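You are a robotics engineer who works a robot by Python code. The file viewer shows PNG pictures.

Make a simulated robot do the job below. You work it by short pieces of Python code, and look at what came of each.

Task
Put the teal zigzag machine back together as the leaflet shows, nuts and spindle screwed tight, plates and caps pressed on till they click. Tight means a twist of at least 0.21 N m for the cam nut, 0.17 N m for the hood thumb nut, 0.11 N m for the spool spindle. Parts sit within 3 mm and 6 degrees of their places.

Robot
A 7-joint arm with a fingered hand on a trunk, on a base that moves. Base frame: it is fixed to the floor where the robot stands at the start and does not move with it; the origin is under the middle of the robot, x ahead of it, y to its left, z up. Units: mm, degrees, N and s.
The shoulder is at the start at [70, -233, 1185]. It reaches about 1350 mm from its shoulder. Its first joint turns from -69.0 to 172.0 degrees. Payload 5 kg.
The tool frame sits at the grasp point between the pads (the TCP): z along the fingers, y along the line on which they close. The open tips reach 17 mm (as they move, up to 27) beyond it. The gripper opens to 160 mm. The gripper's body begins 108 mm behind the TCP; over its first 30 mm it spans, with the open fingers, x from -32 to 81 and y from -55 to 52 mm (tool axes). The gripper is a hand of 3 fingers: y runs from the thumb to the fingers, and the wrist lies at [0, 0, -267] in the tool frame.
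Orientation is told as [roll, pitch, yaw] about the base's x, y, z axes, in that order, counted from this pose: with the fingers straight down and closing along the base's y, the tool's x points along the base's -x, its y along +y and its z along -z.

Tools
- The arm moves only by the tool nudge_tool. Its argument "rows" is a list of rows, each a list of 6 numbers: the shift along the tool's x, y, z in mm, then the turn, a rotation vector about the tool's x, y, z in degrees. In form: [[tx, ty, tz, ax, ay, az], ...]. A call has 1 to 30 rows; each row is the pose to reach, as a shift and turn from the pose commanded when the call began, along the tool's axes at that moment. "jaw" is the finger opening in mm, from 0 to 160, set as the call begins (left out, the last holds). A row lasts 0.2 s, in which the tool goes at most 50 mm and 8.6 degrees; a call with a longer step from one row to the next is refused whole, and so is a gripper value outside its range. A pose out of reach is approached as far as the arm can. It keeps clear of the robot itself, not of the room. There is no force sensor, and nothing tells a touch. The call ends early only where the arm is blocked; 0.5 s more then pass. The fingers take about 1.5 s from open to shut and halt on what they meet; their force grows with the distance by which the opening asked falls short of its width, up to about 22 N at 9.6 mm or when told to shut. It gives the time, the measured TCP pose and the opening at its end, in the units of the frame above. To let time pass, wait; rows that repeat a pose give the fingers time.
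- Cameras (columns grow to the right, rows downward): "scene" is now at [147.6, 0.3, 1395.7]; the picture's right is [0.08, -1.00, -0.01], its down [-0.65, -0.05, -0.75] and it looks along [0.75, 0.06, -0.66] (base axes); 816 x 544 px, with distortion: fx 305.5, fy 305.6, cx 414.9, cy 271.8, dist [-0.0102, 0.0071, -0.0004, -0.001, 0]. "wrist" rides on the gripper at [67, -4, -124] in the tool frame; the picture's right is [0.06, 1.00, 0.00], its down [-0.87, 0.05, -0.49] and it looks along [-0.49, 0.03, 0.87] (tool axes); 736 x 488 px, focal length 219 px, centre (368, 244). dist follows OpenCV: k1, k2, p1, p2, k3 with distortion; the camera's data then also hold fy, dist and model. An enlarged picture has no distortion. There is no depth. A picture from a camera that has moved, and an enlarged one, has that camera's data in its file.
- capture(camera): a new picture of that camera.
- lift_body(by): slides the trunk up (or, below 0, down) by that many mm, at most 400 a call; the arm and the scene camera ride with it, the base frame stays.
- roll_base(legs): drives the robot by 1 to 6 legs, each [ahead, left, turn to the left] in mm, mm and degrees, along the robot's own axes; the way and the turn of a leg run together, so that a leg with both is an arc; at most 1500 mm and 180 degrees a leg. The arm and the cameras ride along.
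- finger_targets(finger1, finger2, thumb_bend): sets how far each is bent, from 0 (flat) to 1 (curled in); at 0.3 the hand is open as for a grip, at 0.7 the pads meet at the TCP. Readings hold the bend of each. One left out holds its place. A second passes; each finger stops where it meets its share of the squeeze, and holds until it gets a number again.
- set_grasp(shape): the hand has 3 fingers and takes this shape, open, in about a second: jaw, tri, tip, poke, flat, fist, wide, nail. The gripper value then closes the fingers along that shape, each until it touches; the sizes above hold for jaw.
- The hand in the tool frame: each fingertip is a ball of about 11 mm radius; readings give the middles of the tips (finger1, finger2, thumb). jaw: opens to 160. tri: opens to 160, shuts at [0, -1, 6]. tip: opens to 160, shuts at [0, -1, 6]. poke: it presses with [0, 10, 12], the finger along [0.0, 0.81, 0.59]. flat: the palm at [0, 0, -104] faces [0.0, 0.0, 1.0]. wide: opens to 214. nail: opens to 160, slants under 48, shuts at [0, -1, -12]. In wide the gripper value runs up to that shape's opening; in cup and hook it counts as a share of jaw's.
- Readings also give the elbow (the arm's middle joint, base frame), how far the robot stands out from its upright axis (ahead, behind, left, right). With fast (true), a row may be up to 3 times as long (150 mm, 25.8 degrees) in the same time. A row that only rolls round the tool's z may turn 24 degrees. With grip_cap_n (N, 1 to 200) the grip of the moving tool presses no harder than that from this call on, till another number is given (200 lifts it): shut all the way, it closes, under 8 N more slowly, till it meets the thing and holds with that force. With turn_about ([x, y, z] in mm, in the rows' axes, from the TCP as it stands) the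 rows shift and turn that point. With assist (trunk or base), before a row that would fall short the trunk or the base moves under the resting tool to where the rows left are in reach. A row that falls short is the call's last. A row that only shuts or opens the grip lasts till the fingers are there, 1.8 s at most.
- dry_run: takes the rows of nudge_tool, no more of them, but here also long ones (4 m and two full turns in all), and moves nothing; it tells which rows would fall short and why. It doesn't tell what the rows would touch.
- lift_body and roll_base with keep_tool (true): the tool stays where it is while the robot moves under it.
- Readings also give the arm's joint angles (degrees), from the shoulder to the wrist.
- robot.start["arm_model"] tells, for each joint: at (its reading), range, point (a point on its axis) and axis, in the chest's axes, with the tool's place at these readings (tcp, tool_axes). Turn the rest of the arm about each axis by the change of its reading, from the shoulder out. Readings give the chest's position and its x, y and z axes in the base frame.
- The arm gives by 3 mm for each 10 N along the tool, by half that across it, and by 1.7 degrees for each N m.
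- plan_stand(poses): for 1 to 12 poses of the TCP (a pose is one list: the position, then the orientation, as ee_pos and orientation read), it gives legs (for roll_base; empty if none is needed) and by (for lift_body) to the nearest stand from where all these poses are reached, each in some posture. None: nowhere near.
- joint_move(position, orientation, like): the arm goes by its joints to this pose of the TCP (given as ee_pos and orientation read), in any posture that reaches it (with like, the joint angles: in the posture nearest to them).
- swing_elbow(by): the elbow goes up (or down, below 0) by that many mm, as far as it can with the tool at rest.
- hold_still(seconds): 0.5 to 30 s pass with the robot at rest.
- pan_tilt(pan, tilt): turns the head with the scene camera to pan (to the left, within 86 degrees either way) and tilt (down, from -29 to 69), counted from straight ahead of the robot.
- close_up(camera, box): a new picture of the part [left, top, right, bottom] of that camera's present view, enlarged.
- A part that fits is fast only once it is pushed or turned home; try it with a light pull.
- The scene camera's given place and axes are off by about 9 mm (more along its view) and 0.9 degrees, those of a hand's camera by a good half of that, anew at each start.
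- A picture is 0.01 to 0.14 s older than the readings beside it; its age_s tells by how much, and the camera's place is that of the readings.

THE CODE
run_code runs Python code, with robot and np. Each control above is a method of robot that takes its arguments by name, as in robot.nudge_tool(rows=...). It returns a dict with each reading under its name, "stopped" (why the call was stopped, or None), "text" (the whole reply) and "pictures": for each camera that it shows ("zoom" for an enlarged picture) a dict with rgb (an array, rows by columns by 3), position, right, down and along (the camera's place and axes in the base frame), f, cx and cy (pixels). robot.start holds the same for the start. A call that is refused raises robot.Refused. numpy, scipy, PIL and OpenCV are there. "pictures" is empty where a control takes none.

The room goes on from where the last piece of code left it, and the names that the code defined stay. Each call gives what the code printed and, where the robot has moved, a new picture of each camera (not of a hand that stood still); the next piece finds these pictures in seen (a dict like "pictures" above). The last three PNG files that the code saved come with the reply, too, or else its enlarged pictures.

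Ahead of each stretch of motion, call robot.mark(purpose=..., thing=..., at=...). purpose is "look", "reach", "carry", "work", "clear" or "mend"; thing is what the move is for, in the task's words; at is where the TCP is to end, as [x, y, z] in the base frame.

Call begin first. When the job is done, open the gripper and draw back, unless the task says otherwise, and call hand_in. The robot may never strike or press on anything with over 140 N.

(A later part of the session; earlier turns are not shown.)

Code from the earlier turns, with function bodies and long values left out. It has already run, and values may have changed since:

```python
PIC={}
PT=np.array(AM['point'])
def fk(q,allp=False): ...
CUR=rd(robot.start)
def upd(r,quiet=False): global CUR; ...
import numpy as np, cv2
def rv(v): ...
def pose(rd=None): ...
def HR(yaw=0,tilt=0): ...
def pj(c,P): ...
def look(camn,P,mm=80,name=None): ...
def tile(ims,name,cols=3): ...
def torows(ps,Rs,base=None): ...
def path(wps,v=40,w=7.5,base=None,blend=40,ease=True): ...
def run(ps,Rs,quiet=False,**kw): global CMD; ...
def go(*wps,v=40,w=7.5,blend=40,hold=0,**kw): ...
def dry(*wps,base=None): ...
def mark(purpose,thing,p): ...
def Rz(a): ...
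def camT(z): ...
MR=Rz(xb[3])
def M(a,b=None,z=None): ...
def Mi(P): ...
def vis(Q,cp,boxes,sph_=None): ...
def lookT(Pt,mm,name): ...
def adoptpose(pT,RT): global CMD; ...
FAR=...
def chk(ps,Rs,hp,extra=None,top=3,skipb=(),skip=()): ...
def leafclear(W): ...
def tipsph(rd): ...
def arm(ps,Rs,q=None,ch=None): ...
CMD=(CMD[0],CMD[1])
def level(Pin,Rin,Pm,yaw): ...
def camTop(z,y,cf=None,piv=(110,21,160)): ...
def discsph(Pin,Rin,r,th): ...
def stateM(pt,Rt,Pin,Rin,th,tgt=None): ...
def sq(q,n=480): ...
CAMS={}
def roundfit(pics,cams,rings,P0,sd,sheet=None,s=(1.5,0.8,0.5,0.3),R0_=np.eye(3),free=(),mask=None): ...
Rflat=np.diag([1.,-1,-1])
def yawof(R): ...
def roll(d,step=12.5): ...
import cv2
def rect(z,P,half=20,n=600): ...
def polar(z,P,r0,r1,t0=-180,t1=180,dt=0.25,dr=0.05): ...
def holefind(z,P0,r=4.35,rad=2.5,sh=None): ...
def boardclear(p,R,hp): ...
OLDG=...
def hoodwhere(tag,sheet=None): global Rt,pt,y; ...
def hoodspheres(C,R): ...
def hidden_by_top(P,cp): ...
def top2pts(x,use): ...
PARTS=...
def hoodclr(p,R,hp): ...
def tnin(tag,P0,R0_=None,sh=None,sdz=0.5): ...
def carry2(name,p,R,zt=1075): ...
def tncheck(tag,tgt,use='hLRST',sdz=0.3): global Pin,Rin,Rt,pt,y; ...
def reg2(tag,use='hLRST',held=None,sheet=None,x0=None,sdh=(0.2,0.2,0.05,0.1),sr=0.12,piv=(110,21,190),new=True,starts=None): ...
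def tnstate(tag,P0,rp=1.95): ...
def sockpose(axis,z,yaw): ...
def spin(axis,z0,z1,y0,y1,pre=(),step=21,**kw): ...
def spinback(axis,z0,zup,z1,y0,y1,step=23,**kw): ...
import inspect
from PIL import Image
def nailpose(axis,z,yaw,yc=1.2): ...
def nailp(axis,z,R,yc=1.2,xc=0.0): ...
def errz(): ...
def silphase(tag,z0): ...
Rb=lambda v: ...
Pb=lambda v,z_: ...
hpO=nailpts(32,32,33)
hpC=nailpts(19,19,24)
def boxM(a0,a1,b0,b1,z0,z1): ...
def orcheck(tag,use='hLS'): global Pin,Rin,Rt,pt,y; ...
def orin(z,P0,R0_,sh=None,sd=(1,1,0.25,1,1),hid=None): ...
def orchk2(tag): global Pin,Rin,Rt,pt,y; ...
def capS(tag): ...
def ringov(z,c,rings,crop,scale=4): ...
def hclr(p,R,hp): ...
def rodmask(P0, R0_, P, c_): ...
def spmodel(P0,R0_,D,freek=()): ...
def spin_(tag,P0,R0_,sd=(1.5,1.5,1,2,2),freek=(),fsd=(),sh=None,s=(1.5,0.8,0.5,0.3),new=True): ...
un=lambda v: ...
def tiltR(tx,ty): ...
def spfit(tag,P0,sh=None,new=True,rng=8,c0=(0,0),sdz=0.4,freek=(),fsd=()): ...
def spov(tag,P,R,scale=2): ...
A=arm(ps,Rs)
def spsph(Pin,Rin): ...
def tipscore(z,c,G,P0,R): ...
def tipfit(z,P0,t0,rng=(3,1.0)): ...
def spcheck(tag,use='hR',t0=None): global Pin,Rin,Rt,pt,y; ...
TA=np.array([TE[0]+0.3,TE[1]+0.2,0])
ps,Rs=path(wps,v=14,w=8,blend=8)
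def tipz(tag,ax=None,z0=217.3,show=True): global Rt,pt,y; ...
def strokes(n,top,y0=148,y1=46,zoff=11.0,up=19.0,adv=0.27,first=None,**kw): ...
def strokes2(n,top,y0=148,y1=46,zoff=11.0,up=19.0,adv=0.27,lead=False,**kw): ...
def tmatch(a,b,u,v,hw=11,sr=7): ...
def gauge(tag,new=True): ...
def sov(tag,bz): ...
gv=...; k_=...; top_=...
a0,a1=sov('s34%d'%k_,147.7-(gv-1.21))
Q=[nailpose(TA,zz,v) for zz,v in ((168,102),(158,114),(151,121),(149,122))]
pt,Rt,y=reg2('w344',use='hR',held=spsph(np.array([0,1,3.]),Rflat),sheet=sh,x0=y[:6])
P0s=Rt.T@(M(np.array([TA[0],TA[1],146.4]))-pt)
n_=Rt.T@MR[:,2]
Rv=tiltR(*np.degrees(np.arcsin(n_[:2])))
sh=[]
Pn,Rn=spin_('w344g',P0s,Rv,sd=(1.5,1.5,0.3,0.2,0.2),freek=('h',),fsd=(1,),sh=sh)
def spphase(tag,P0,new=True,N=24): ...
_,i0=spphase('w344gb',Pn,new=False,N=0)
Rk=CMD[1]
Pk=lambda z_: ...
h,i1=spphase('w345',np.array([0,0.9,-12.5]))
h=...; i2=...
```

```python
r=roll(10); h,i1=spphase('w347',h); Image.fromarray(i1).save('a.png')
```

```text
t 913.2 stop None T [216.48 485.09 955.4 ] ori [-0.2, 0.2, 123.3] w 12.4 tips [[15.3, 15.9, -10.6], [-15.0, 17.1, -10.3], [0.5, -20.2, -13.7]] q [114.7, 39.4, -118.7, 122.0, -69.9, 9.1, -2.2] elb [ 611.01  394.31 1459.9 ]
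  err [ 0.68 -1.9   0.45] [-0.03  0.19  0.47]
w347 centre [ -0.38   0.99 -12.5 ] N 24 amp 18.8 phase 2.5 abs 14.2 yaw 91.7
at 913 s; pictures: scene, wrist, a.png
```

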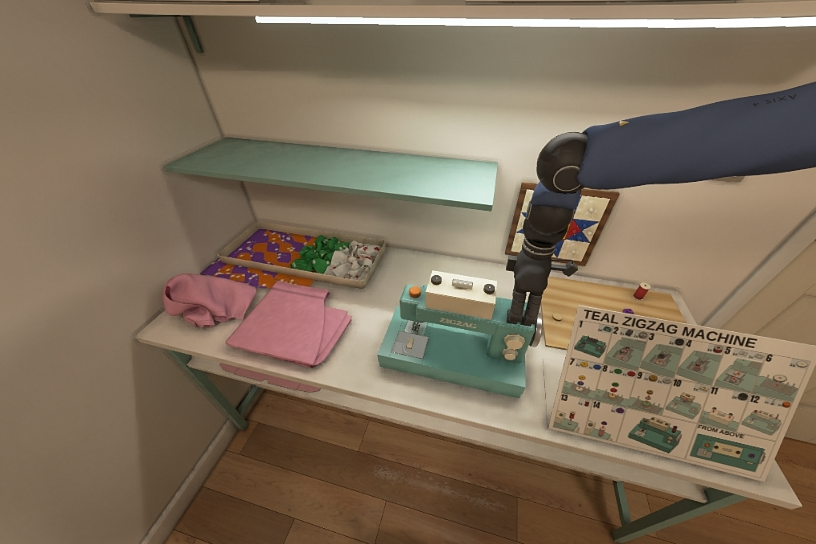

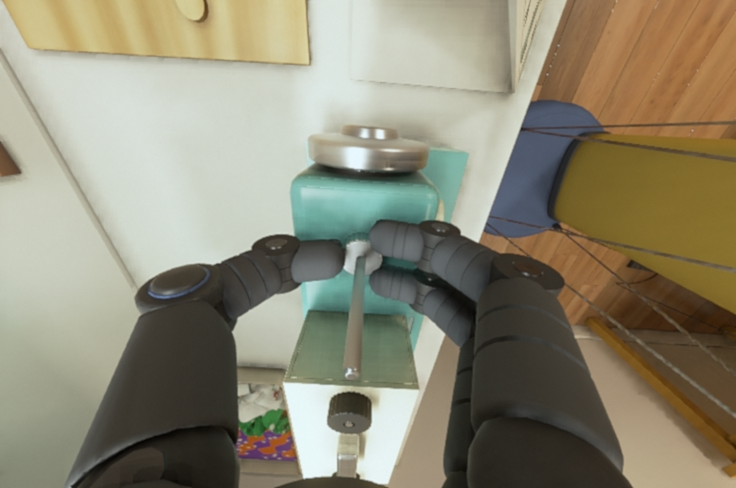

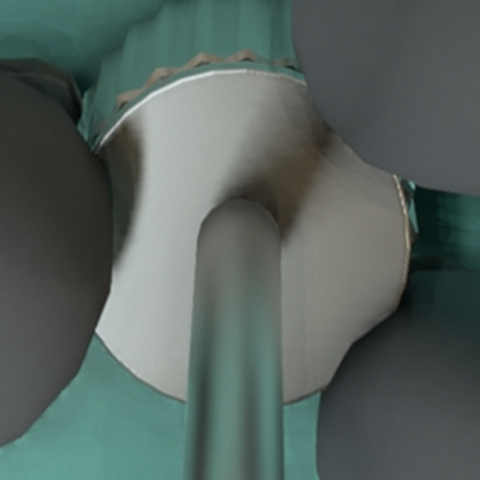

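```python
r=roll(12,step=6); h,i1=spphase('w348',h)
r=roll(11,step=6); h,i2=spphase('w349',h); tile([i1,i2],'a.png',cols=2)
```

```text
t 913.9 stop None T [218.88 486.32 956.2 ] ori [-0.3, -0.1, 111.3] w 12.2 tips [[14.7, 13.6, -11.9], [-15.0, 17.1, -10.3], [0.5, -20.2, -13.7]] q [114.4, 39.6, -118.3, 122.1, -70.1, 8.8, 9.7] elb [ 612.2   398.15 1458.9 ]
  err [ 3.07 -0.67  1.25] [0.08 0.43 0.47]
w348 centre [ -1.37   1.21 -12.5 ] N 24 amp 14.3 phase 8.3 abs 11.4 yaw 79.7
t 914.7 stop None T [220.14 485.31 956.1 ] ori [-0.3, -0.2, 100.1] w 11.4 tips [[14.8, 12.2, -11.7], [-15.4, 18.6, -11.2], [0.5, -20.2, -13.7]] q [113.7, 40.1, -117.3, 122.3, -70.8, 8.4, 20.8] elb [ 616.15  400.18 1453.6 ]
  err [ 4.33 -1.68  1.15] [0.12 0.46 0.27]
w349 centre [ -2.13   1.45 -12.5 ] N 24 amp 13.0 phase 11.5 abs 12.0 yaw 68.5
at 915 s; pictures: scene, wrist, a.png
```

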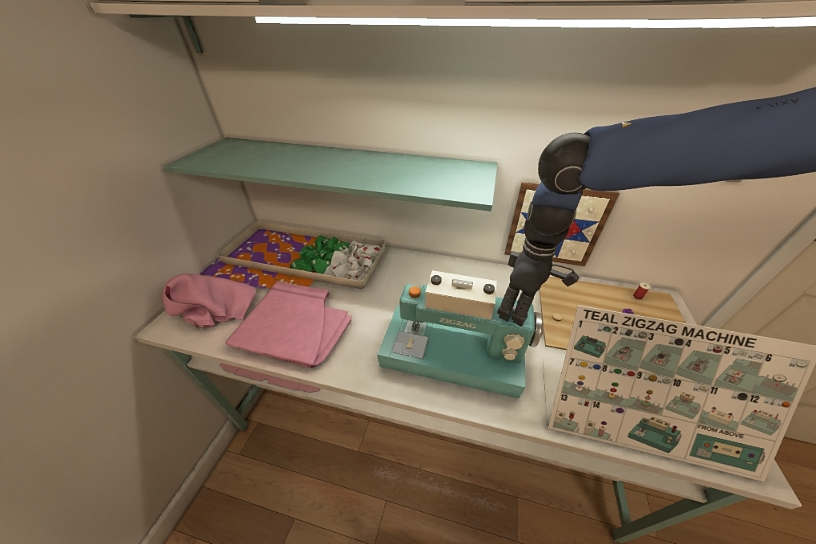

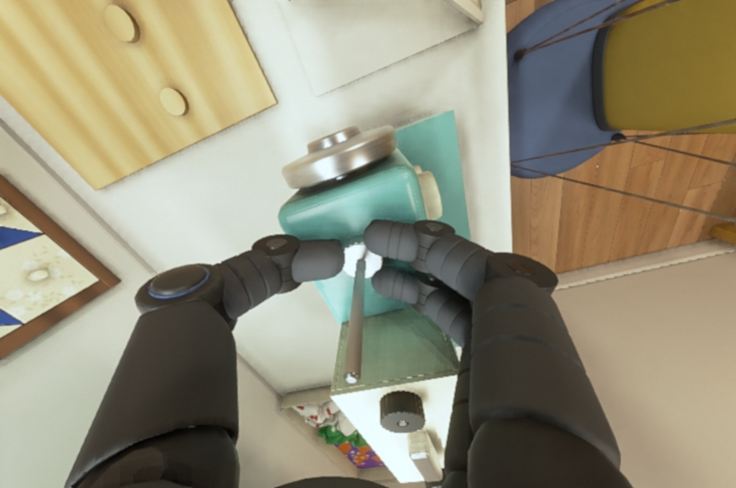

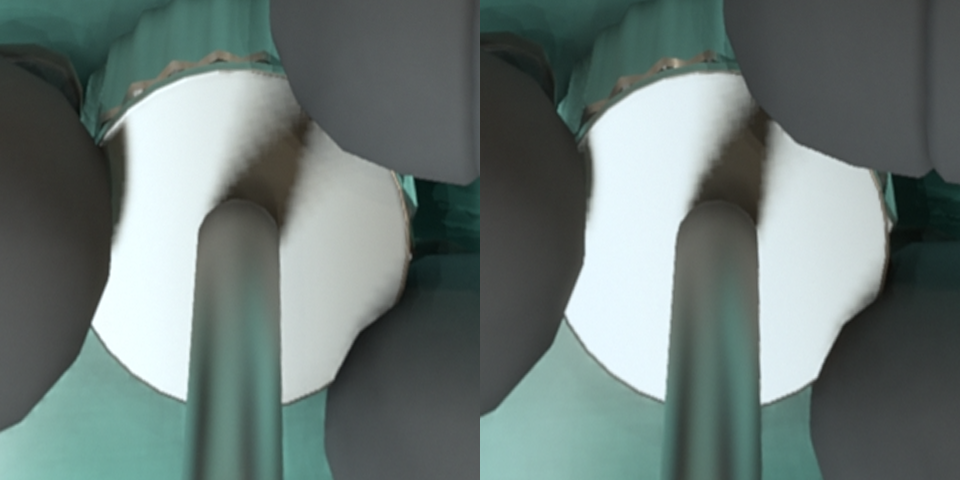

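```python
tg=['w257so','w258so','w324so','w326so']; sh=[]
P,R,q=roundfit([PIC[t_] for t_ in tg],[CAMS[t_] for t_ in tg],[(3.6,0,'a'),(13.6,0.3,'f'),(13.8,2.5,'n')],np.array([642.7,838,823.6]),(3,3,3,0.01,0.01),sh,s=(2.5,1.5,0.8,0.5,0.3),free=[([0],0,1),([1],0,1),([2],0,1),([2],1,1)])
print(P,q); ims=[sq(s_) for s_ in sh[-4:]]
tg=['w315pu','w316pu','w324pu','w326pu']; sh=[]
P2,R2,q2=roundfit([PIC[t_] for t_ in tg],[CAMS[t_] for t_ in tg],[(3.23,0,'a'),(8.0,0.2,'f'),(16,10.2,'f'),(16,13,'n')],np.array([596.33,754.52,782.0]),(2,2,2,0.01,0.01),sh,free=[([0],0,0.3),([1],0,1),([2,3],0,1),([2],1,1),([3],1,1)])
print(P2,q2); ims+=[sq(s_) for s_ in sh[-4:]]
tile(ims,'a.png',cols=4)
tile([PIC['w324so']['rgb'],PIC['w326so']['rgb']],'b.png',cols=2)
```

```text
[642.67 837.88 823.91] [(np.float64(3.68), 0, 'a'), (np.float64(14.48), 0.3, 'f'), (np.float64(14.57), np.float64(2.63), 'n')]
[596.31 754.55 782.13] [(np.float64(3.23), 0, 'a'), (np.float64(7.58), 0.2, 'f'), (np.float64(15.76), np.float64(10.26), 'f'), (np.float64(15.76), np.float64(9.31), 'n')]
at 915 s; pictures: a.png, b.png
```

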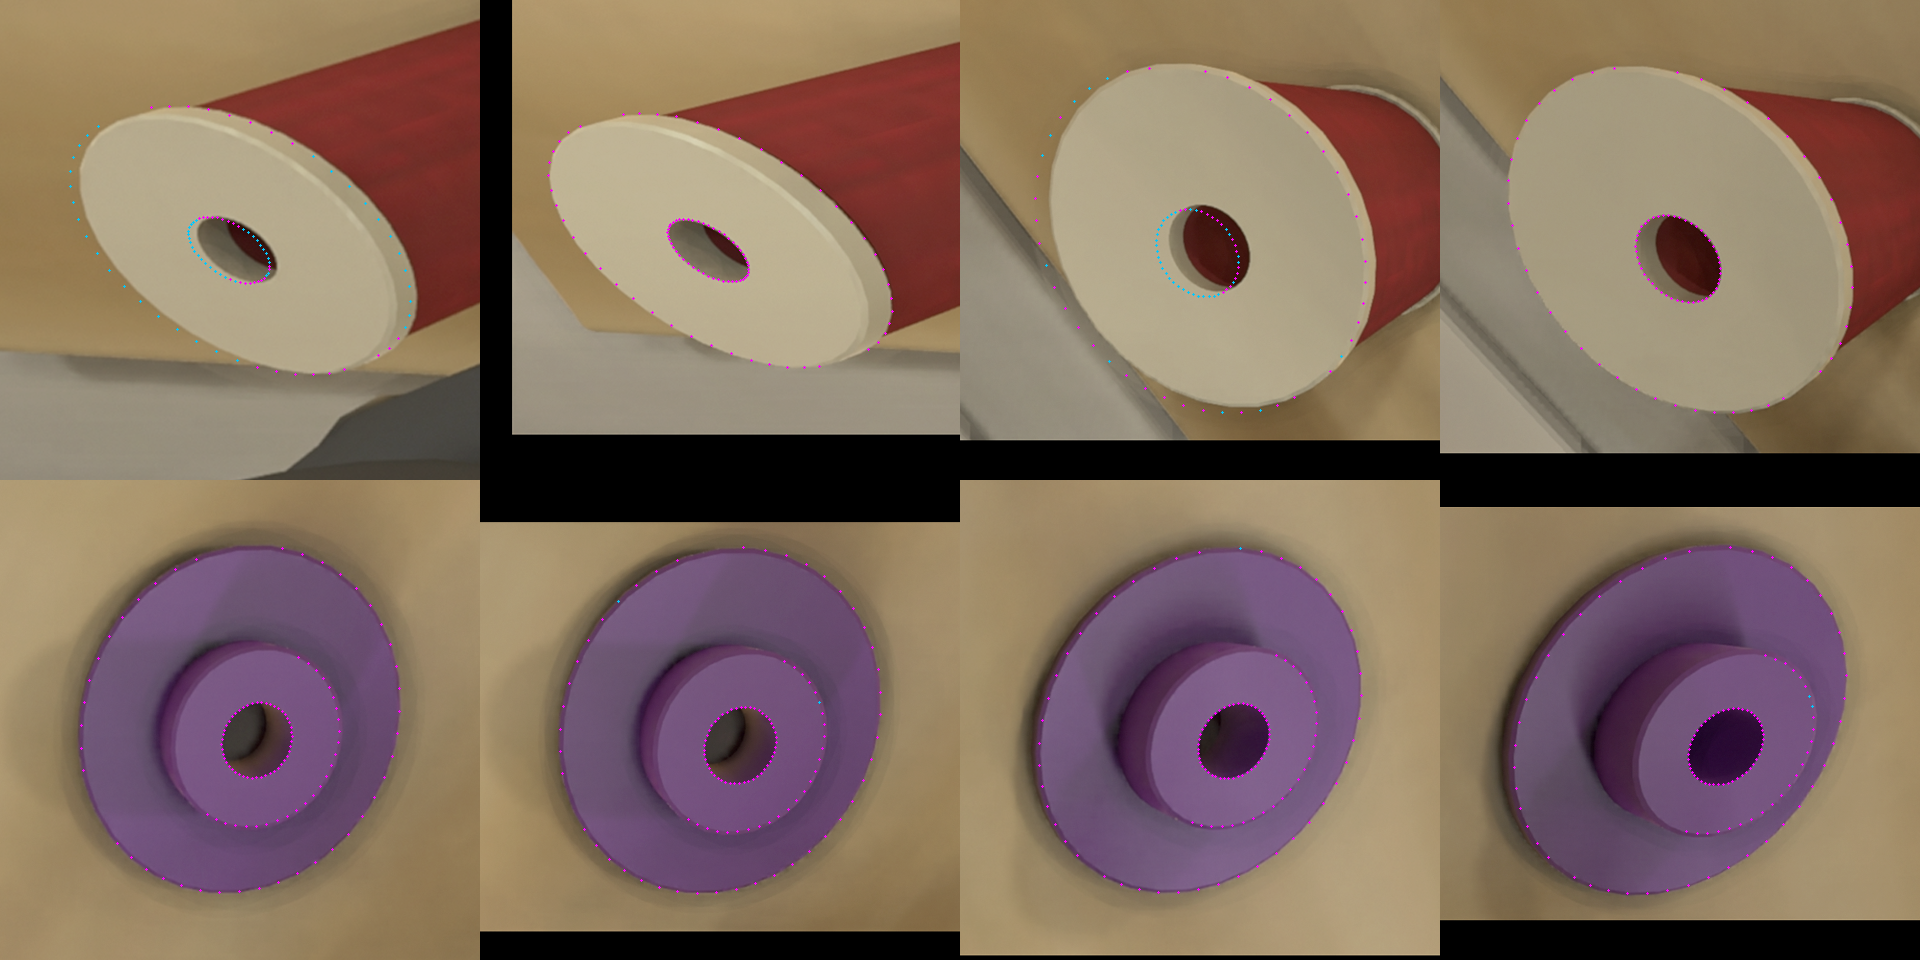

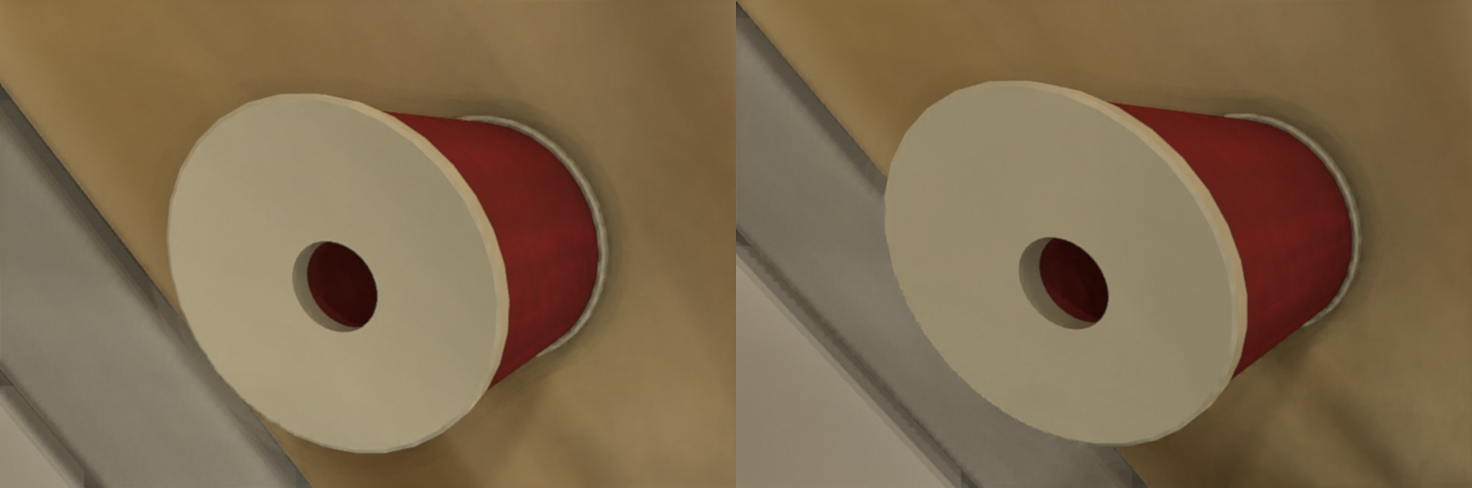

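```python
SO=np.array([642.67,837.9,823.8]); PARTS.pop('sp',None); PARTS.pop('rod',None); PARTS['so']=('cyl',642.67,837.9,14.6,823.8)
FAR['spindle']=('cyl',(TA[0],TA[1]),3.2,214)
p0,R0_=CMD
mark('clear','spool spindle',p0+[0,0,95])
r=run([p0+[0,0,1.5]],[R0_],jaw=40,grip_cap_n=9)
Rg=HR(60,0); hov=SO+[0,0,11]-Rg@np.array([0,1.2,0])
wps=[(p0+[0,0,25],Rz(5)@R0_),(p0+[0,0,108],Rz(5)@R0_),(np.array([400,665,1030.]),HR(64,0)),(hov+[-25,-25,70],Rg),(hov,Rg)]
d=dry(*wps); ps,Rs=path(wps,blend=26); print(chk(ps,Rs,hpO,top=6)); A=arm(ps,Rs); print(min(leafclear(a[3]) for a in A), np.round(A[-1][0]),len(ps))
print(min(hclr(p_,R_,hpO)[0][0] for p_,R_ in zip(ps[:10],Rs[:10])))
d2=dry((hov-[0,0,36],Rg),*[]) if False else None
Image.fromarray(robot.capture(camera='wrist')['pictures']['wrist']['rgb']).save('a.png')
```

```text
t 915.3 stop None T [219.8  485.52 956.1 ] ori [-0.4, -0.2, 99.9] w 13.9 tips [[14.6, 13.9, -10.0], [-15.3, 20.3, -11.3], [-0.5, -23.0, -13.7]] q [113.7, 40.0, -117.3, 122.2, -70.9, 8.4, 21.1] elb [ 617.87  399.36 1454.5 ]
  err [ 3.99 -1.47 -0.35] [0.21 0.43 0.07]
every row is in reach
fingertips at the last pose, as now bent (base frame): [[1030.0, -123.0, 847.0], [1025.0, -93.0, 846.0], [1082.0, -106.0, 848.0]]
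[(9.9, 'f2m', 'hood', 1), (11.7, 'f2tip', 'arm', 1), (16.0, 'thm', 'wall', 20), (18.3, 'thtip', 'spindle', 1), (19.2, 'f1tip', 'spool', 20), (52.1, 'f1d', 'leaf2', 7)]
Traceback (most recent call last):
  File "code557", line 8, in <module>
    d=dry(*wps); ps,Rs=path(wps,blend=26); print(chk(ps,Rs,hpO,top=6)); A=arm(ps,Rs); print(min(leafclear(a[3]) for a in A), np.round(A[-1][0]),len(ps))
                                                                          ~~~^^^^^^^
  File "code185", line 5, in arm
    q,e,m,P=ik(p,R,q,ch,it=10,push=False); o.append((q.copy(),e,m,P))
            ~~^^^^^^^^^^^^^^^^^^^^^^^^^^^
  File "code6", line 26, in fk
    ps.append(R@PT[i]+t);axs.append(R@AX[i])
                                    ~^~~~~~
ValueError: matmul: Input operand 1 does not have enough dimensions (has 0, gufunc core with signature (n?,k),(k,m?)->(n?,m?) requires 1)
at 916 s; pictures: scene, wrist
```

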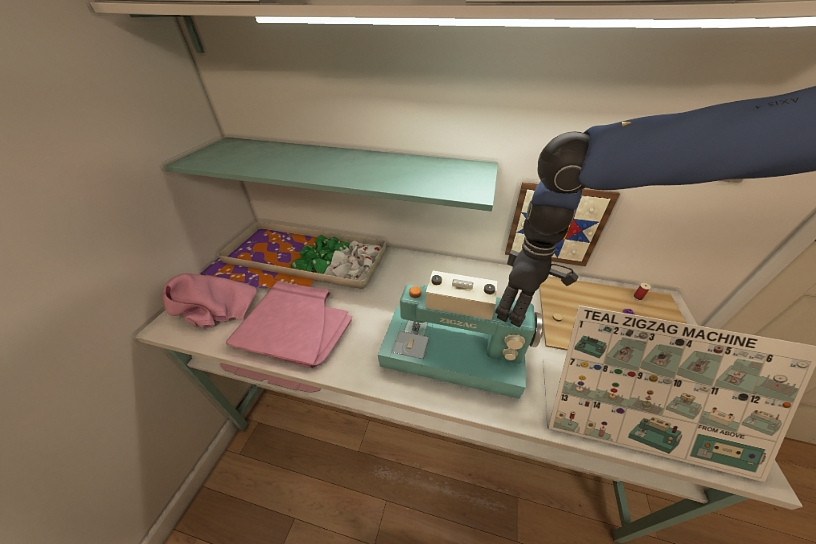

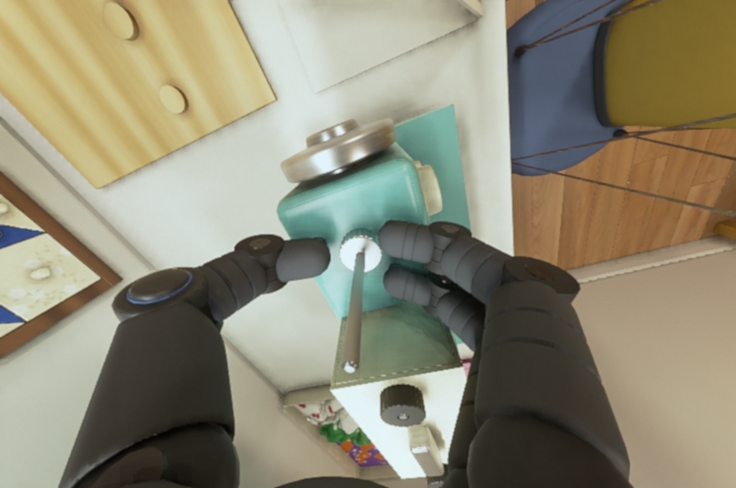

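```python
print(type(OLDG), [k for k in ('AX','PT','ST','TT','TE','TA','SP','SO','SD','OR','N2','Pk','Rb','Pb','YC','TIPR','ORR','SPR') if k in OLDG])
am=robot.start['arm_model']; print(am if len(str(am))<1500 else list(am.keys())); print(PT)
import types
used={}
for n_,f_ in list(globals().items()):
    if isinstance(f_,types.FunctionType):
        for k in ('AX','ST','TT','TE','TA','SP','SO','SD','OR','N2','Pk','Rb','Pb','Q','S_','c_'):
            if k in f_.__code__.co_names: used.setdefault(k,[]).append(n_)
print(used)
```

```text
<class 'set'> ['AX', 'PT', 'TA']
{'at': [-11.41, 132.09, 13.89, 113.51, -69.85, 36.3, 39.84], 'range': [[-66.0, 170.0], [-23.0, 147.0], [-147.0, 147.0], [2.0, 144.0], [-84.0, 84.0], [-115.0, 115.0], [-172.0, 172.0]], 'point': [[66.8, -139.1, 1.4], [66.8, -227.1, 1.9], [88.8, -351.5, 113.3], [177.4, -635.8, 372.7], [558.5, -471.4, 277.4], [594.6, -515.0, 202.0], [594.8, -515.5, 147.0]], 'axis': [[0.0, -1.0, 0.0052], [-0.9808, 0.001, 0.1952], [0.1308, -0.7386, 0.6613], [-0.0948, 0.6547, 0.75], [0.5136, -0.6132, 0.6002], [0.7679, 0.6405, -0.0027], [0.0045, -0.0096, -0.9999]], 'slides': [False, False, False, False, False, False, False], 'tcp': [595.8, -517.5, -64.7], 'tool_axes': [[-1.0, 0.0001, -0.0045], [0.0002, 1.0, -0.0096], [0.0045, -0.0096, -0.9999]]}
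[[  66.8 -139.1    1.4]
 [  66.8 -227.1    1.9]
 [  88.8 -351.5  113.3]
 [ 177.4 -635.8  372.7]
 [ 558.5 -471.4  277.4]
 [ 594.6 -515.   202. ]
 [ 594.8 -515.5  147. ]]
{'AX': ['fk', 'fkN'], 'TA': ['fk', 'fkN', 'Pk', 'tipz', 'strokes', 'strokes2', 'gauge', 'sov'], 'c_': ['ikN', 'rect', 'fitmodel', 'handsph', 'slwhere', 'npscore', 'npfit2', 'gm', 'outline', 'omodel', 'topedges', 'camfit', 'inhc', 'cammodel', 'roundfit', 'trayclear', 'topclear', 'topdown', 'lobephase', 'polar', 'holefind', 'kphase', 'unroll', 'hoodpts', '_hp0', 'holeviews', 'top2pts', 'hoodclr', 'tnstate', 'silphase', 'ringov', 'hclr', 'spmodel', 'spfit', 'spov', 'tipscore', 'sov', 'spphase'], 'Rb': ['Pb'], 'S_': ['msk', 'npq'], 'ST': ['orcheck', 'orchk2', 'capS'], 'SD': ['spin_', 'spfit', 'spov', 'tipscore', 'tipz'], 'TE': ['spcheck']}
at 916 s; pictures: none, as the robot has not moved
```

```python
SA=TA.copy()
for n_ in ('tipz','gauge','sov'):
    exec(inspect.getsource(globals()[n_]).replace('TA','SA'),globals())
AX=np.array(am['axis'],float); AX/=np.linalg.norm(AX,axis=1)[:,None]
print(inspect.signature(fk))
for name_,cand in (('T',np.array(am['tool_axes']).T),('asis',np.array(am['tool_axes']))):
    TA=cand
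    try:
        o=fk(np.array(CUR['joint angles'])); print(name_,[np.round(v,3) for v in o[:2]])
    except Exception as e: print(name_,'ERR',e)
TA=np.array(am['tool_axes']).T
A=arm(ps,Rs); print(min(leafclear(a[3]) for a in A), np.round(A[0][0]), CUR['joint angles'], np.round(A[-1][0]),len(ps))
print(min(hclr(p_,R_,hpO)[0][0] for p_,R_ in zip(ps[:10],Rs[:10])))
print(robot.dry_run(rows=torows(*path(wps+[(hov-[0,0,36],Rg)],blend=26)))['text'][:200] if False else '')
d=dry(*(wps+[(hov-[0,0,36],Rg)]))
```

```text
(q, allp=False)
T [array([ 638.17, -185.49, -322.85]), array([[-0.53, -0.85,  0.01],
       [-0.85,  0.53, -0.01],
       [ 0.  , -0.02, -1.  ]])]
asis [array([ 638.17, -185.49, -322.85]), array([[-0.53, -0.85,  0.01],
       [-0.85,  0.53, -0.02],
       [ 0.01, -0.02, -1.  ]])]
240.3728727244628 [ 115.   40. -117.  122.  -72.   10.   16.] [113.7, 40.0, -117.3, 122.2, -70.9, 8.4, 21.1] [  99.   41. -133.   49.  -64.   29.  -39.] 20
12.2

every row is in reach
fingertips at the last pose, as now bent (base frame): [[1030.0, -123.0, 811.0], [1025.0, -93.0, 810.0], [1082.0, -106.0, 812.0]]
at 916 s; pictures: scene, wrist
```

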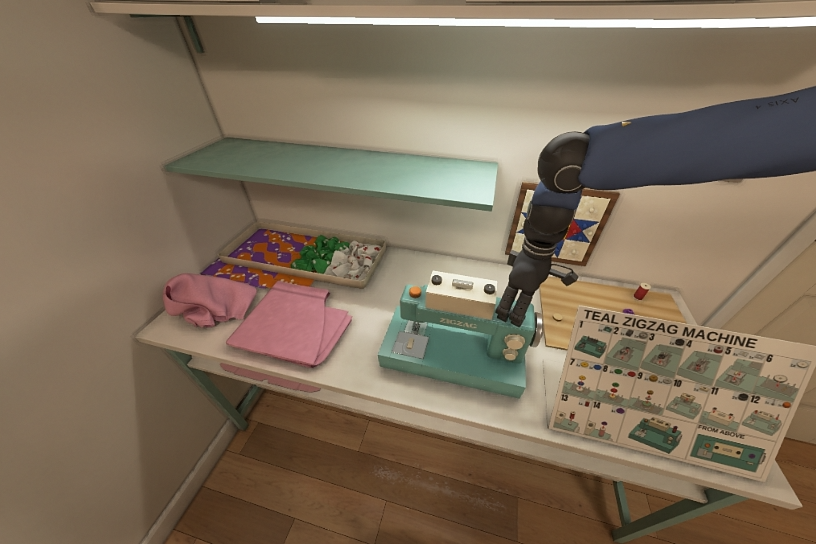

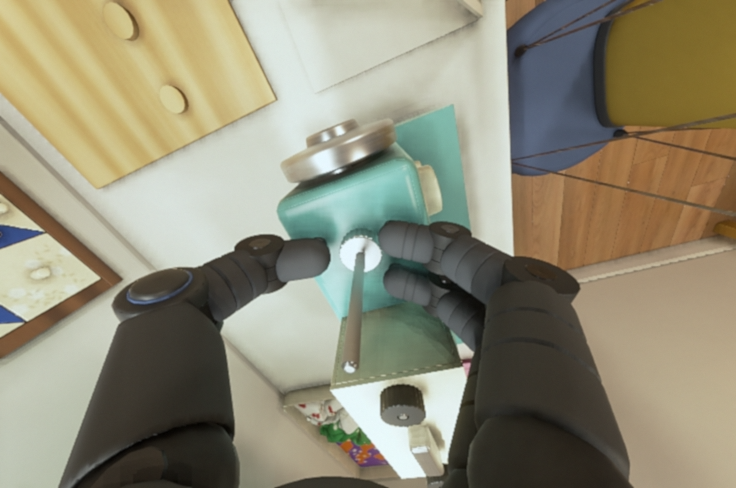

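```python
mark('reach','red spool',hov)
r=go(*wps,blend=26,jaw=42)
SOR=[(3.68,0,'a'),(14.48,0.3,'f'),(14.55,2.6,'n'),(14.55,54.6,'n')]
pt,Rt=pose(); sh=[]; P0s=Rt.T@(SO-pt); print(P0s)
n_=Rt.T@np.array([0,0,1.]); Rv=tiltR(*np.degrees(np.arcsin(n_[:2])))
z=lookT(list(P0s+[0,0,15]),75,'w350'); h=holefind(z,P0s,r=3.68,rad=5); print(h)
S=tipsph(z['rd']).copy(); S[:,3]+=0.6
Pn,Rn,q=roundfit([z],[camT(z)],SOR,h,(1.5,1.5,2,0.1,0.1),sh,(1.5,0.8,0.5,0.3),Rv,free=[([3],1,2)],mask=lambda P,c:vis(P,c['position'],{},S)); print(Pn,q)
zs=look('scene',M(np.array([SA[0],SA[1],165])),60,'s350')
tile([sq(sh[-1]),PIC['w350']['rgb']],'a.png',cols=2); Image.fromarray(zs['rgb']).save('b.png')
```

```text
t 920.2 stop None T [641.46 839.81 834.8 ] ori [0.0, -0.4, 91.9] w 41.5 tips [[14.7, 31.9, -11.6], [-15.1, 31.6, -11.6], [-0.3, -33.1, -14.3]] q [97.2, 43.2, -126.2, 49.4, -68.1, 23.7, -41.0] elb [ 638.95  414.92 1322.  ]
  err [-1.81  0.87 -0.  ] [0.2  0.35 0.3 ]
[ 2.07  1.05 10.99]
[ 1.03  1.57 10.99]
[-0.03  1.57 13.09] [(3.68, 0, 'a'), (14.48, 0.3, 'f'), (14.55, 2.6, 'n'), (14.55, np.float64(50.45), 'n')]
at 920 s; pictures: scene, wrist, a.png, b.png
```

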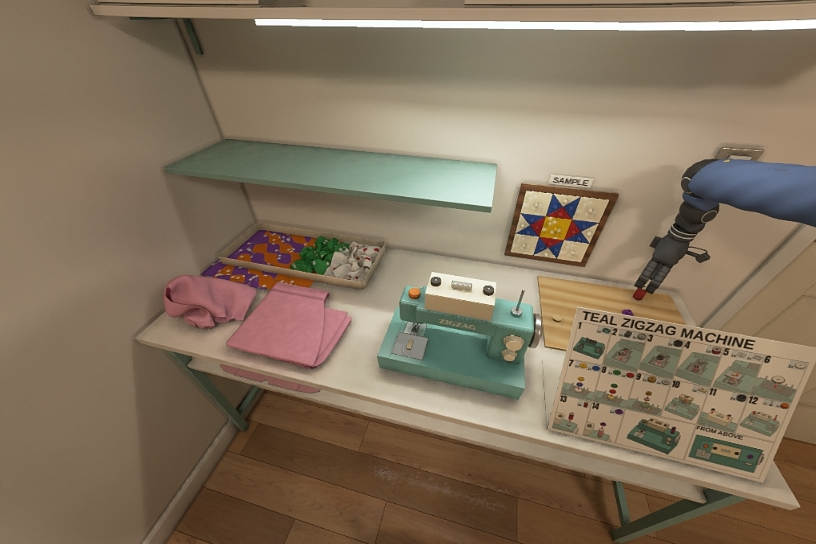

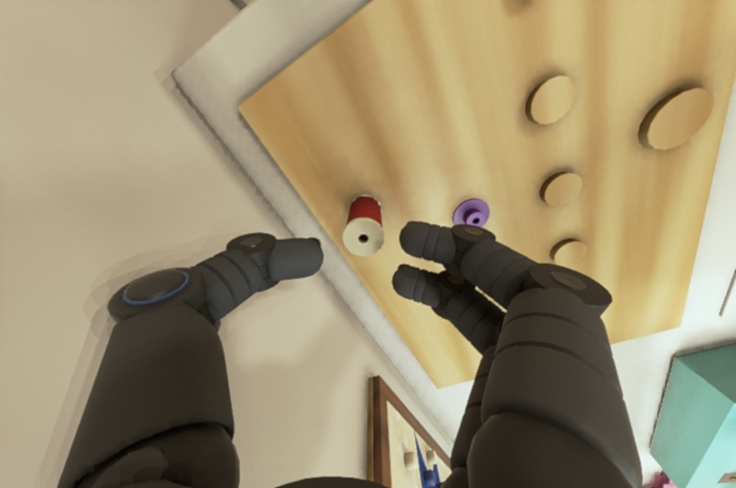

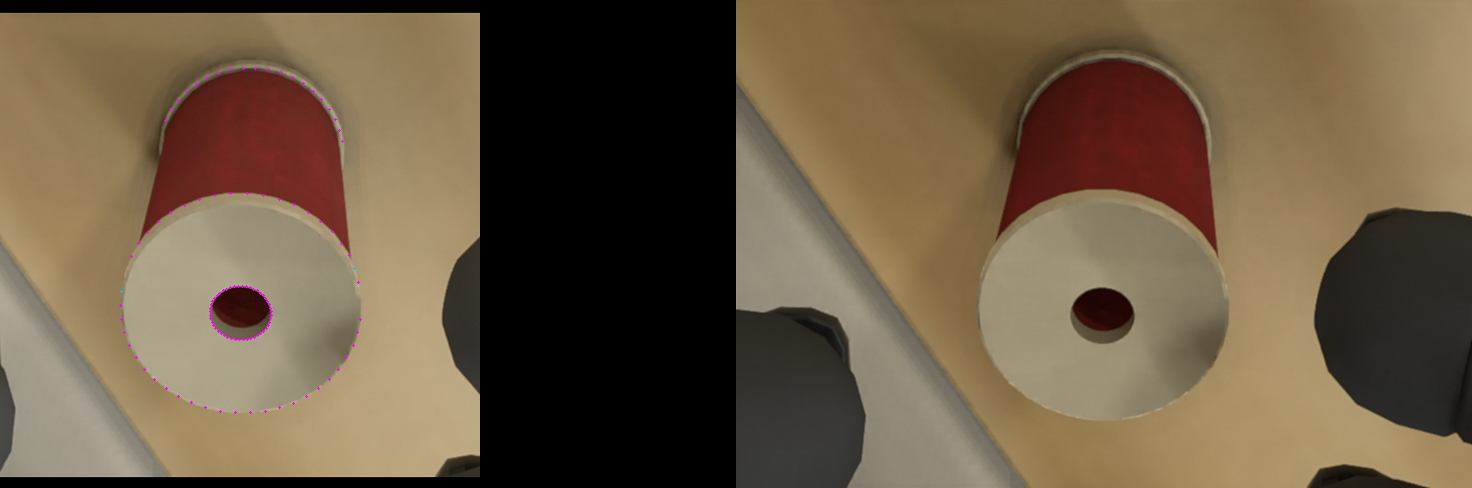

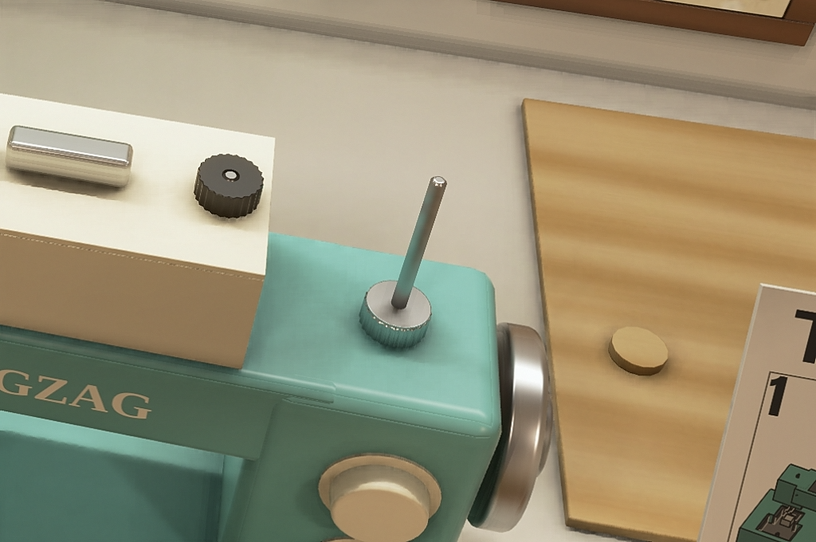

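```python
SOR=[(3.68,0,'a'),(14.48,0.3,'f'),(14.55,2.6,'n'),(13.7,52.0,'n')]
sh=[]; Pn,Rn,q=roundfit([z],[camT(z)],SOR,np.array([0.4,1.57,12.2]),(1.5,1.5,1,0.05,0.05),sh,(1.0,0.5,0.3),Rv,free=[([3],0,1)],mask=lambda P,c:vis(P,c['position'],{},S)); print(Pn,q)
P0_,Rk=CMD
dl=Rk@np.array([Pn[0],Pn[1]-1.2,0]); dn=np.array([0,0,-(Pn[2]+24)])
mark('reach','red spool',P0_+dl+dn)
r=run([P0_+dl+dn*f for f in (0.3,0.7,0.92,1.0)],[Rk]*4)
z2=lookT([0,1,-8],85,'w351'); h=holefind(z2,np.array([0,1.2,-24]),r=3.68,rad=4); S=tipsph(z2['rd']).copy(); S[:,3]+=0.6
pt,Rt=pose(); n_=Rt.T@np.array([0,0,1.]); Rv2=tiltR(*np.degrees(np.arcsin(n_[:2])))
Pn2,Rn2,q2=roundfit([z2],[camT(z2)],SOR,h,(1.5,1.5,2,0.05,0.05),sh,(1.5,0.8,0.5,0.3),Rv2,free=[([3],0,1)],mask=lambda P,c:vis(P,c['position'],{},S)); print(Pn2,q2)
tile([sq(sh[0]),sq(sh[-1]),sq(z2['rgb'])],'a.png',cols=3)
```

```text
[ 0.03  1.57 12.97] [(3.68, 0, 'a'), (14.48, 0.3, 'f'), (14.55, 2.6, 'n'), (np.float64(13.98), 52.0, 'n')]
t 922.0 stop None T [643.14 840.06 798.  ] ori [0.0, -0.4, 91.9] w 41.5 tips [[14.7, 31.9, -11.6], [-15.1, 31.6, -11.6], [-0.3, -33.1, -14.3]] q [94.0, 42.6, -125.6, 47.6, -65.8, 23.5, -41.0] elb [ 631.12  415.74 1301.3 ]
  err [0.03 1.46 0.17] [0.2  0.35 0.3 ]
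[ -0.58   2.45 -24.57] [(3.68, 0, 'a'), (14.48, 0.3, 'f'), (14.55, 2.6, 'n'), (np.float64(13.98), 52.0, 'n')]
at 922 s; pictures: scene, wrist, a.png
```

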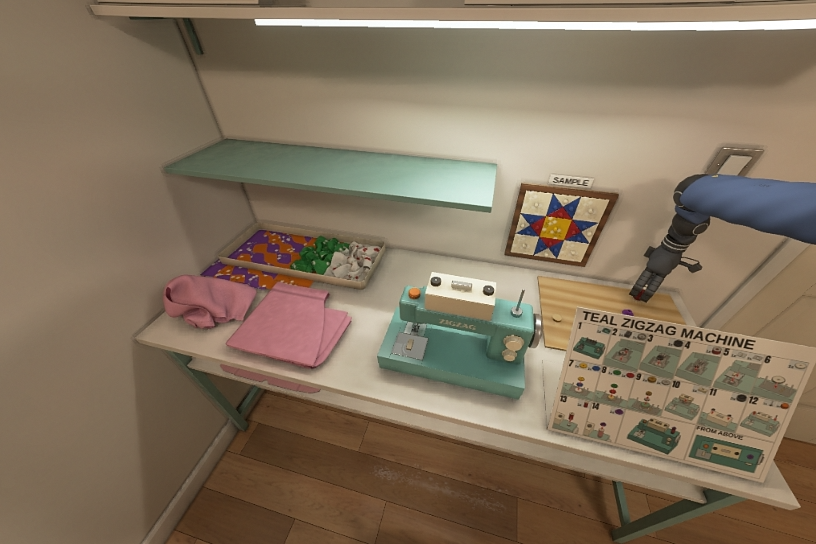

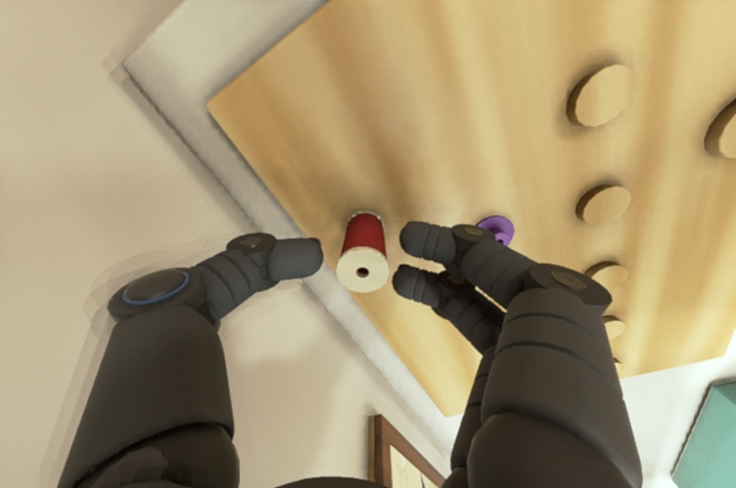

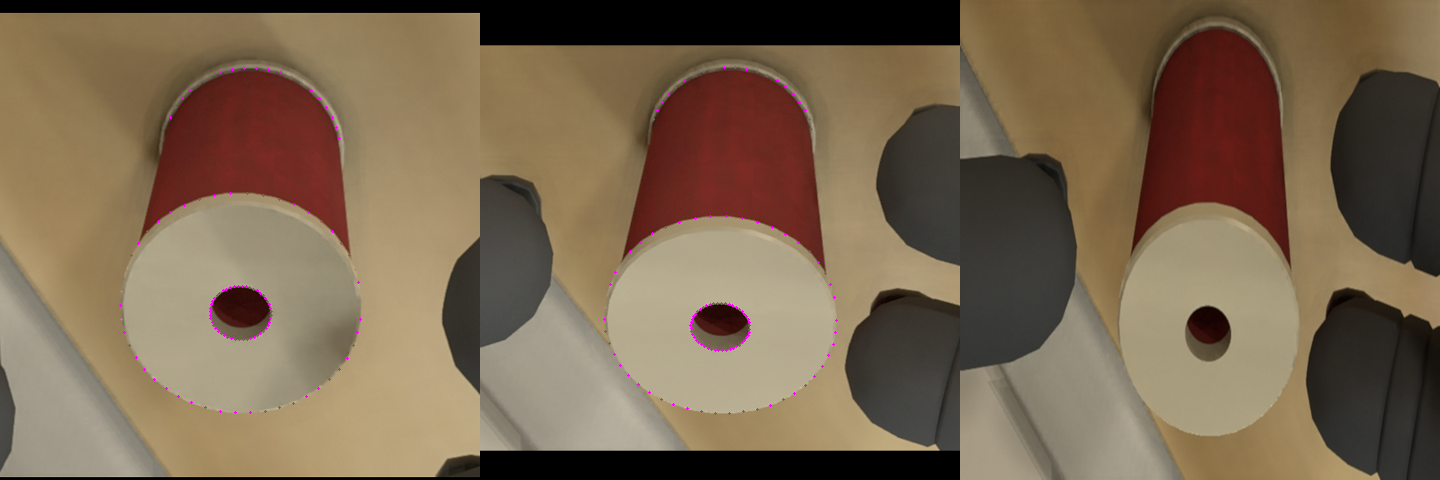

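```python
SOR[3]=(13.98,52.0,'n')
r=run([CMD[0]],[Rk],jaw=0,grip_cap_n=6.5)
P0_=CMD[0]; mark('carry','red spool',P0_+[0,0,24])
r=run([P0_+[0,0,v] for v in (4,12,24)],[Rk]*3)
def soin(tag,P0,R0_,sh,sdz=0.4,new=True):
    z=lookT([0,1,-8],85,tag) if new else PIC[tag]; h=holefind(z,P0,r=3.68,rad=3); S=tipsph(z['rd']).copy(); S[:,3]+=0.6; c=camT(z)
    # coarse search of the lean on the red body's lower edge
    a=z['rgb'].astype(np.float32); red=cv2.GaussianBlur(((a[...,0]>1.9*a[...,1])&(a[...,0]>40)).astype(np.float32),(0,0),1.5)
    u=np.radians(np.arange(-75,76,5)); H=np.c_[np.cos(u),np.sin(u),0*u]; t0=np.degrees(np.arcsin(R0_[:2,2])); best=[]
    for tx in t0[0]+np.arange(-6,6.1,0.25):
        for ty in t0[1]+np.arange(-6,6.1,0.25):
            n=tiltR(tx,ty)[:,2]; O=h-n*52; ok=vis(O+H*14,c['position'],{},S)
            v=[cv2.remap(red,*[q_[None].astype(np.float32) for q_ in pj(c,O+H[ok]*rr).T],cv2.INTER_LINEAR)[0].mean() for rr in (13.4,14.5)]
            best.append((v[0]-v[1],tx,ty))
    _,tx,ty=max(best)
    P,R,_=roundfit([z],[c],SOR,h,(1,1,sdz,1,1),sh,(0.6,0.4,0.3),tiltR(tx,ty),mask=lambda P,c_:vis(P,c_['position'],{},S))
    print('spool in hand',P.round(2),'tilt',np.degrees(np.arcsin(R[:2,2])).round(2),(tx,ty)); return P,R
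sh=[]; Pin,Rin=soin('w352',np.array([0,2.0,-24.5]),Rv2,sh)
tile([sq(sh[-1]),PIC['w352']['rgb']],'a.png',cols=2)
```

```text
t 923.5 stop None T [643.06 840.11 798.  ] ori [0.0, -0.4, 91.9] w 16.6 tips [[14.7, 16.8, -11.9], [-15.1, 17.5, -10.8], [0.7, -22.9, -12.6]] q [94.0, 42.5, -125.6, 47.6, -65.9, 23.6, -41.0] elb [ 631.12  415.74 1301.3 ]
  err [-0.05  1.51  0.17] [0.2  0.35 0.3 ]
t 924.7 stop None T [643.66 840.91 822.2 ] ori [-0.1, -0.4, 91.9] w 16.4 tips [[14.7, 16.8, -11.9], [-15.1, 17.5, -10.8], [-0.1, -22.1, -13.9]] q [95.8, 43.0, -125.5, 48.5, -67.4, 23.4, -41.3] elb [ 636.76  413.45 1313.  ]
  err [0.56 2.31 0.37] [0.29 0.3  0.3 ]
spool in hand [ -0.97   1.33 -24.95] tilt [-1.11  2.2 ] (np.float64(-0.6499999999999999), np.float64(2.0))
at 925 s; pictures: scene, wrist, a.png
```

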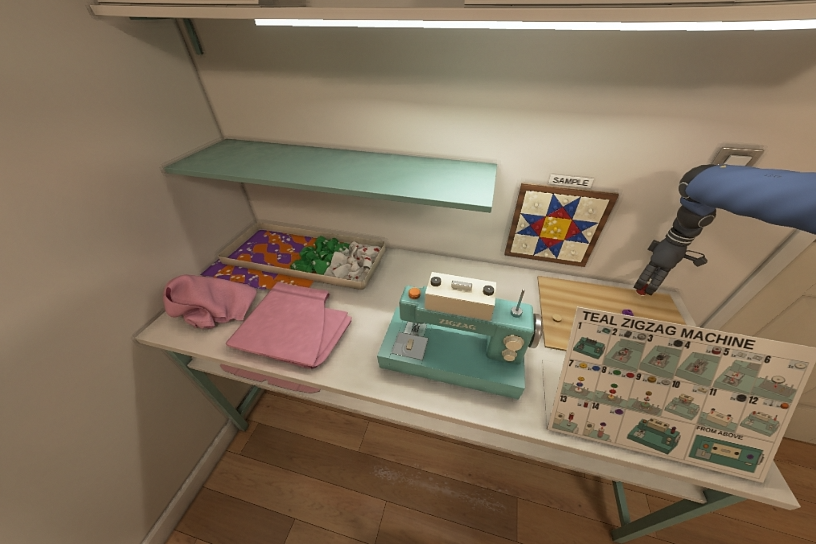

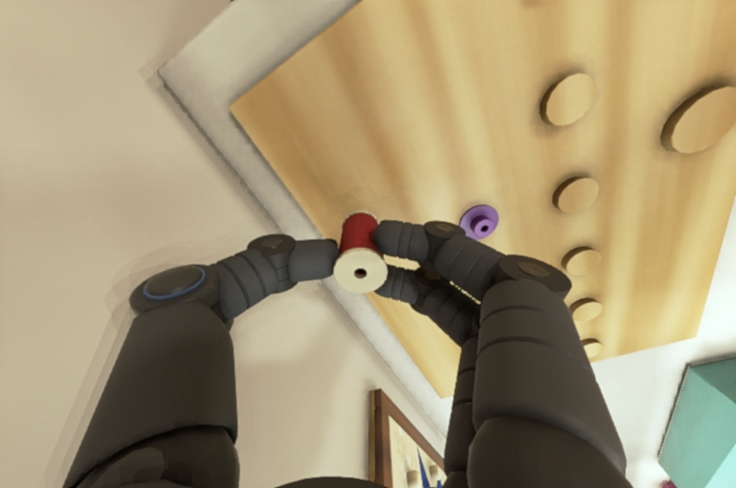

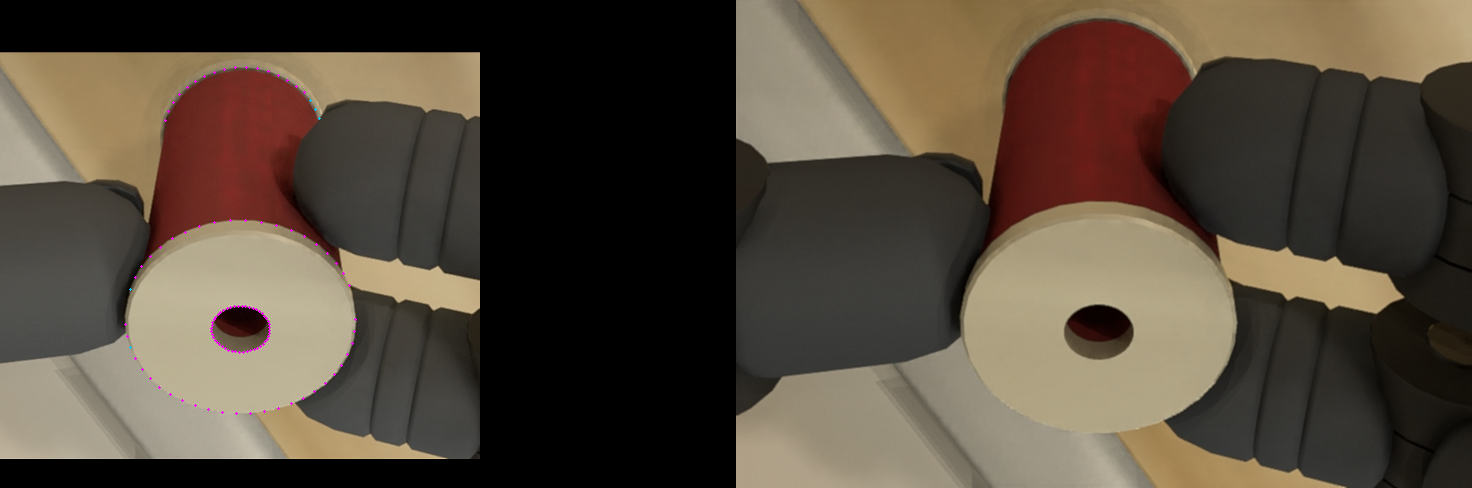

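```python
FAR.pop('spool',None); ZT=213.7
p,R=level(Pin,Rin,M(np.array([SA[0],SA[1],ZT+8+54.6])),100)
p0,R0_=CMD
wps=[(p0+[-4,-8,45],R0_),(np.array([480,715,1000.]),HR(80,0)),(np.array([p[0]+45,p[1]+70,p[2]+16]),R),(p+[0,0,14],R),(p,R)]
d=dry(*wps); ps,Rs=path(wps,v=36,blend=25); print(chk(ps[1:],Rs[1:],hpC,top=6)); A=arm(ps,Rs); print(min(leafclear(a[3]) for a in A), np.round(A[-1][0]),len(ps))
print(min(boardclear(p_,R_,hpC) for p_,R_ in zip(ps,Rs) if p_[0]<540),[np.round(Mi(p_-[0,0,30])-[SA[0],SA[1],ZT]) for p_ in ps[-5:]])
assert 'every row is in reach' in d['text']
mark('carry','red spool',p); r=go(*wps,v=36,blend=25)
def sosph(Pin,Rin): return np.array([np.r_[Pin-Rin[:,2]*hh,16.5] for hh in np.arange(6,54,4.0)]+[np.r_[q_,6] for q_ in discsph(Pin,Rin,15,3)[:,:3]])
def socheck(tag,use='hLR'):
    global Pin,Rin,pt,Rt,y
    sh=[]; Pin,Rin=soin(tag+'g',Pin,Rin,sh); g0=sh[-1]
    pt,Rt,y=reg2(tag,use=use,held=sosph(Pin,Rin),sheet=sh,x0=y[:6]); o=stateM(pt,Rt,Pin,Rin,54.6,np.array([SA[0],SA[1],ZT]))
    z=look('wrist',M(np.array([SA[0],SA[1],160])),60,tag+'s'); c=camTop(z,y[:6],piv=np.array([110,21,190.]))
    im=ringov(z,c,[(M(np.array([SA[0],SA[1],146.4])),12.12),(M(np.array([SA[0],SA[1],146.4])),2.96)],120,2)
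    tile([sq(q) for q in [g0,im]+sh[-2:]],'a.png',cols=4); return o
y=np.zeros(14); y[:6]=(-1.2,-0.5,0.5,0.1,0.1,0)
o=socheck('w353')
zs=look('scene',M(np.array([SA[0],SA[1],205])),60,'s353'); Image.fromarray(zs['rgb']).save('b.png')
```

```text
every row is in reach
fingertips at the last pose, as now bent (base frame): [[526.0, 47.0, 1086.0], [506.0, 70.0, 1086.0], [545.0, 84.0, 1087.0]]
[(25.9, 'thm', 'wall', 1), (42.8, 'thtip', 'spindle', 19), (84.4, 'f1d', 'leaf2', 14)]
237.44996477323235 [ 118.   42. -109.  120.  -79.   20.  -14.] 20
65.5 [array([56., 75., 19.]), array([33., 50., 23.]), array([14., 20., 22.]), array([ 1.,  2., 17.]), array([0., 0., 8.])]
t 929.0 stop None T [ 216.37  485.87 1074.9 ] ori [1.9, -1.5, 131.5] w 16.2 tips [[14.7, 16.8, -11.9], [-15.2, 16.7, -10.9], [-0.1, -22.1, -13.9]] q [127.3, 39.0, -120.4, 121.0, -69.9, 23.3, -11.7] elb [ 614.87  353.07 1550.4 ]
  err [-0.48 -0.78  2.24] [ 0.23  0.43 -0.09]
spool in hand [ -1.19   1.41 -24.62] tilt [-0.19  2.77] (np.float64(0.13561883876039382), np.float64(2.6972500084062907))
reg [-1.34 -0.49  0.59  0.13  0.15 -0.11] hood [ 0.13  0.09 -0.02 -0.04] tool [243.55  21.53 253.25] yaw 99.91 scores [0.85, 0.85]
part bottom - target [-2.13  0.26  9.64]  top-target [-1.02 -0.31 64.23] tilt(a,b) [ 1.16 -0.6 ]
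at 929 s; pictures: scene, wrist, a.png, b.png
```

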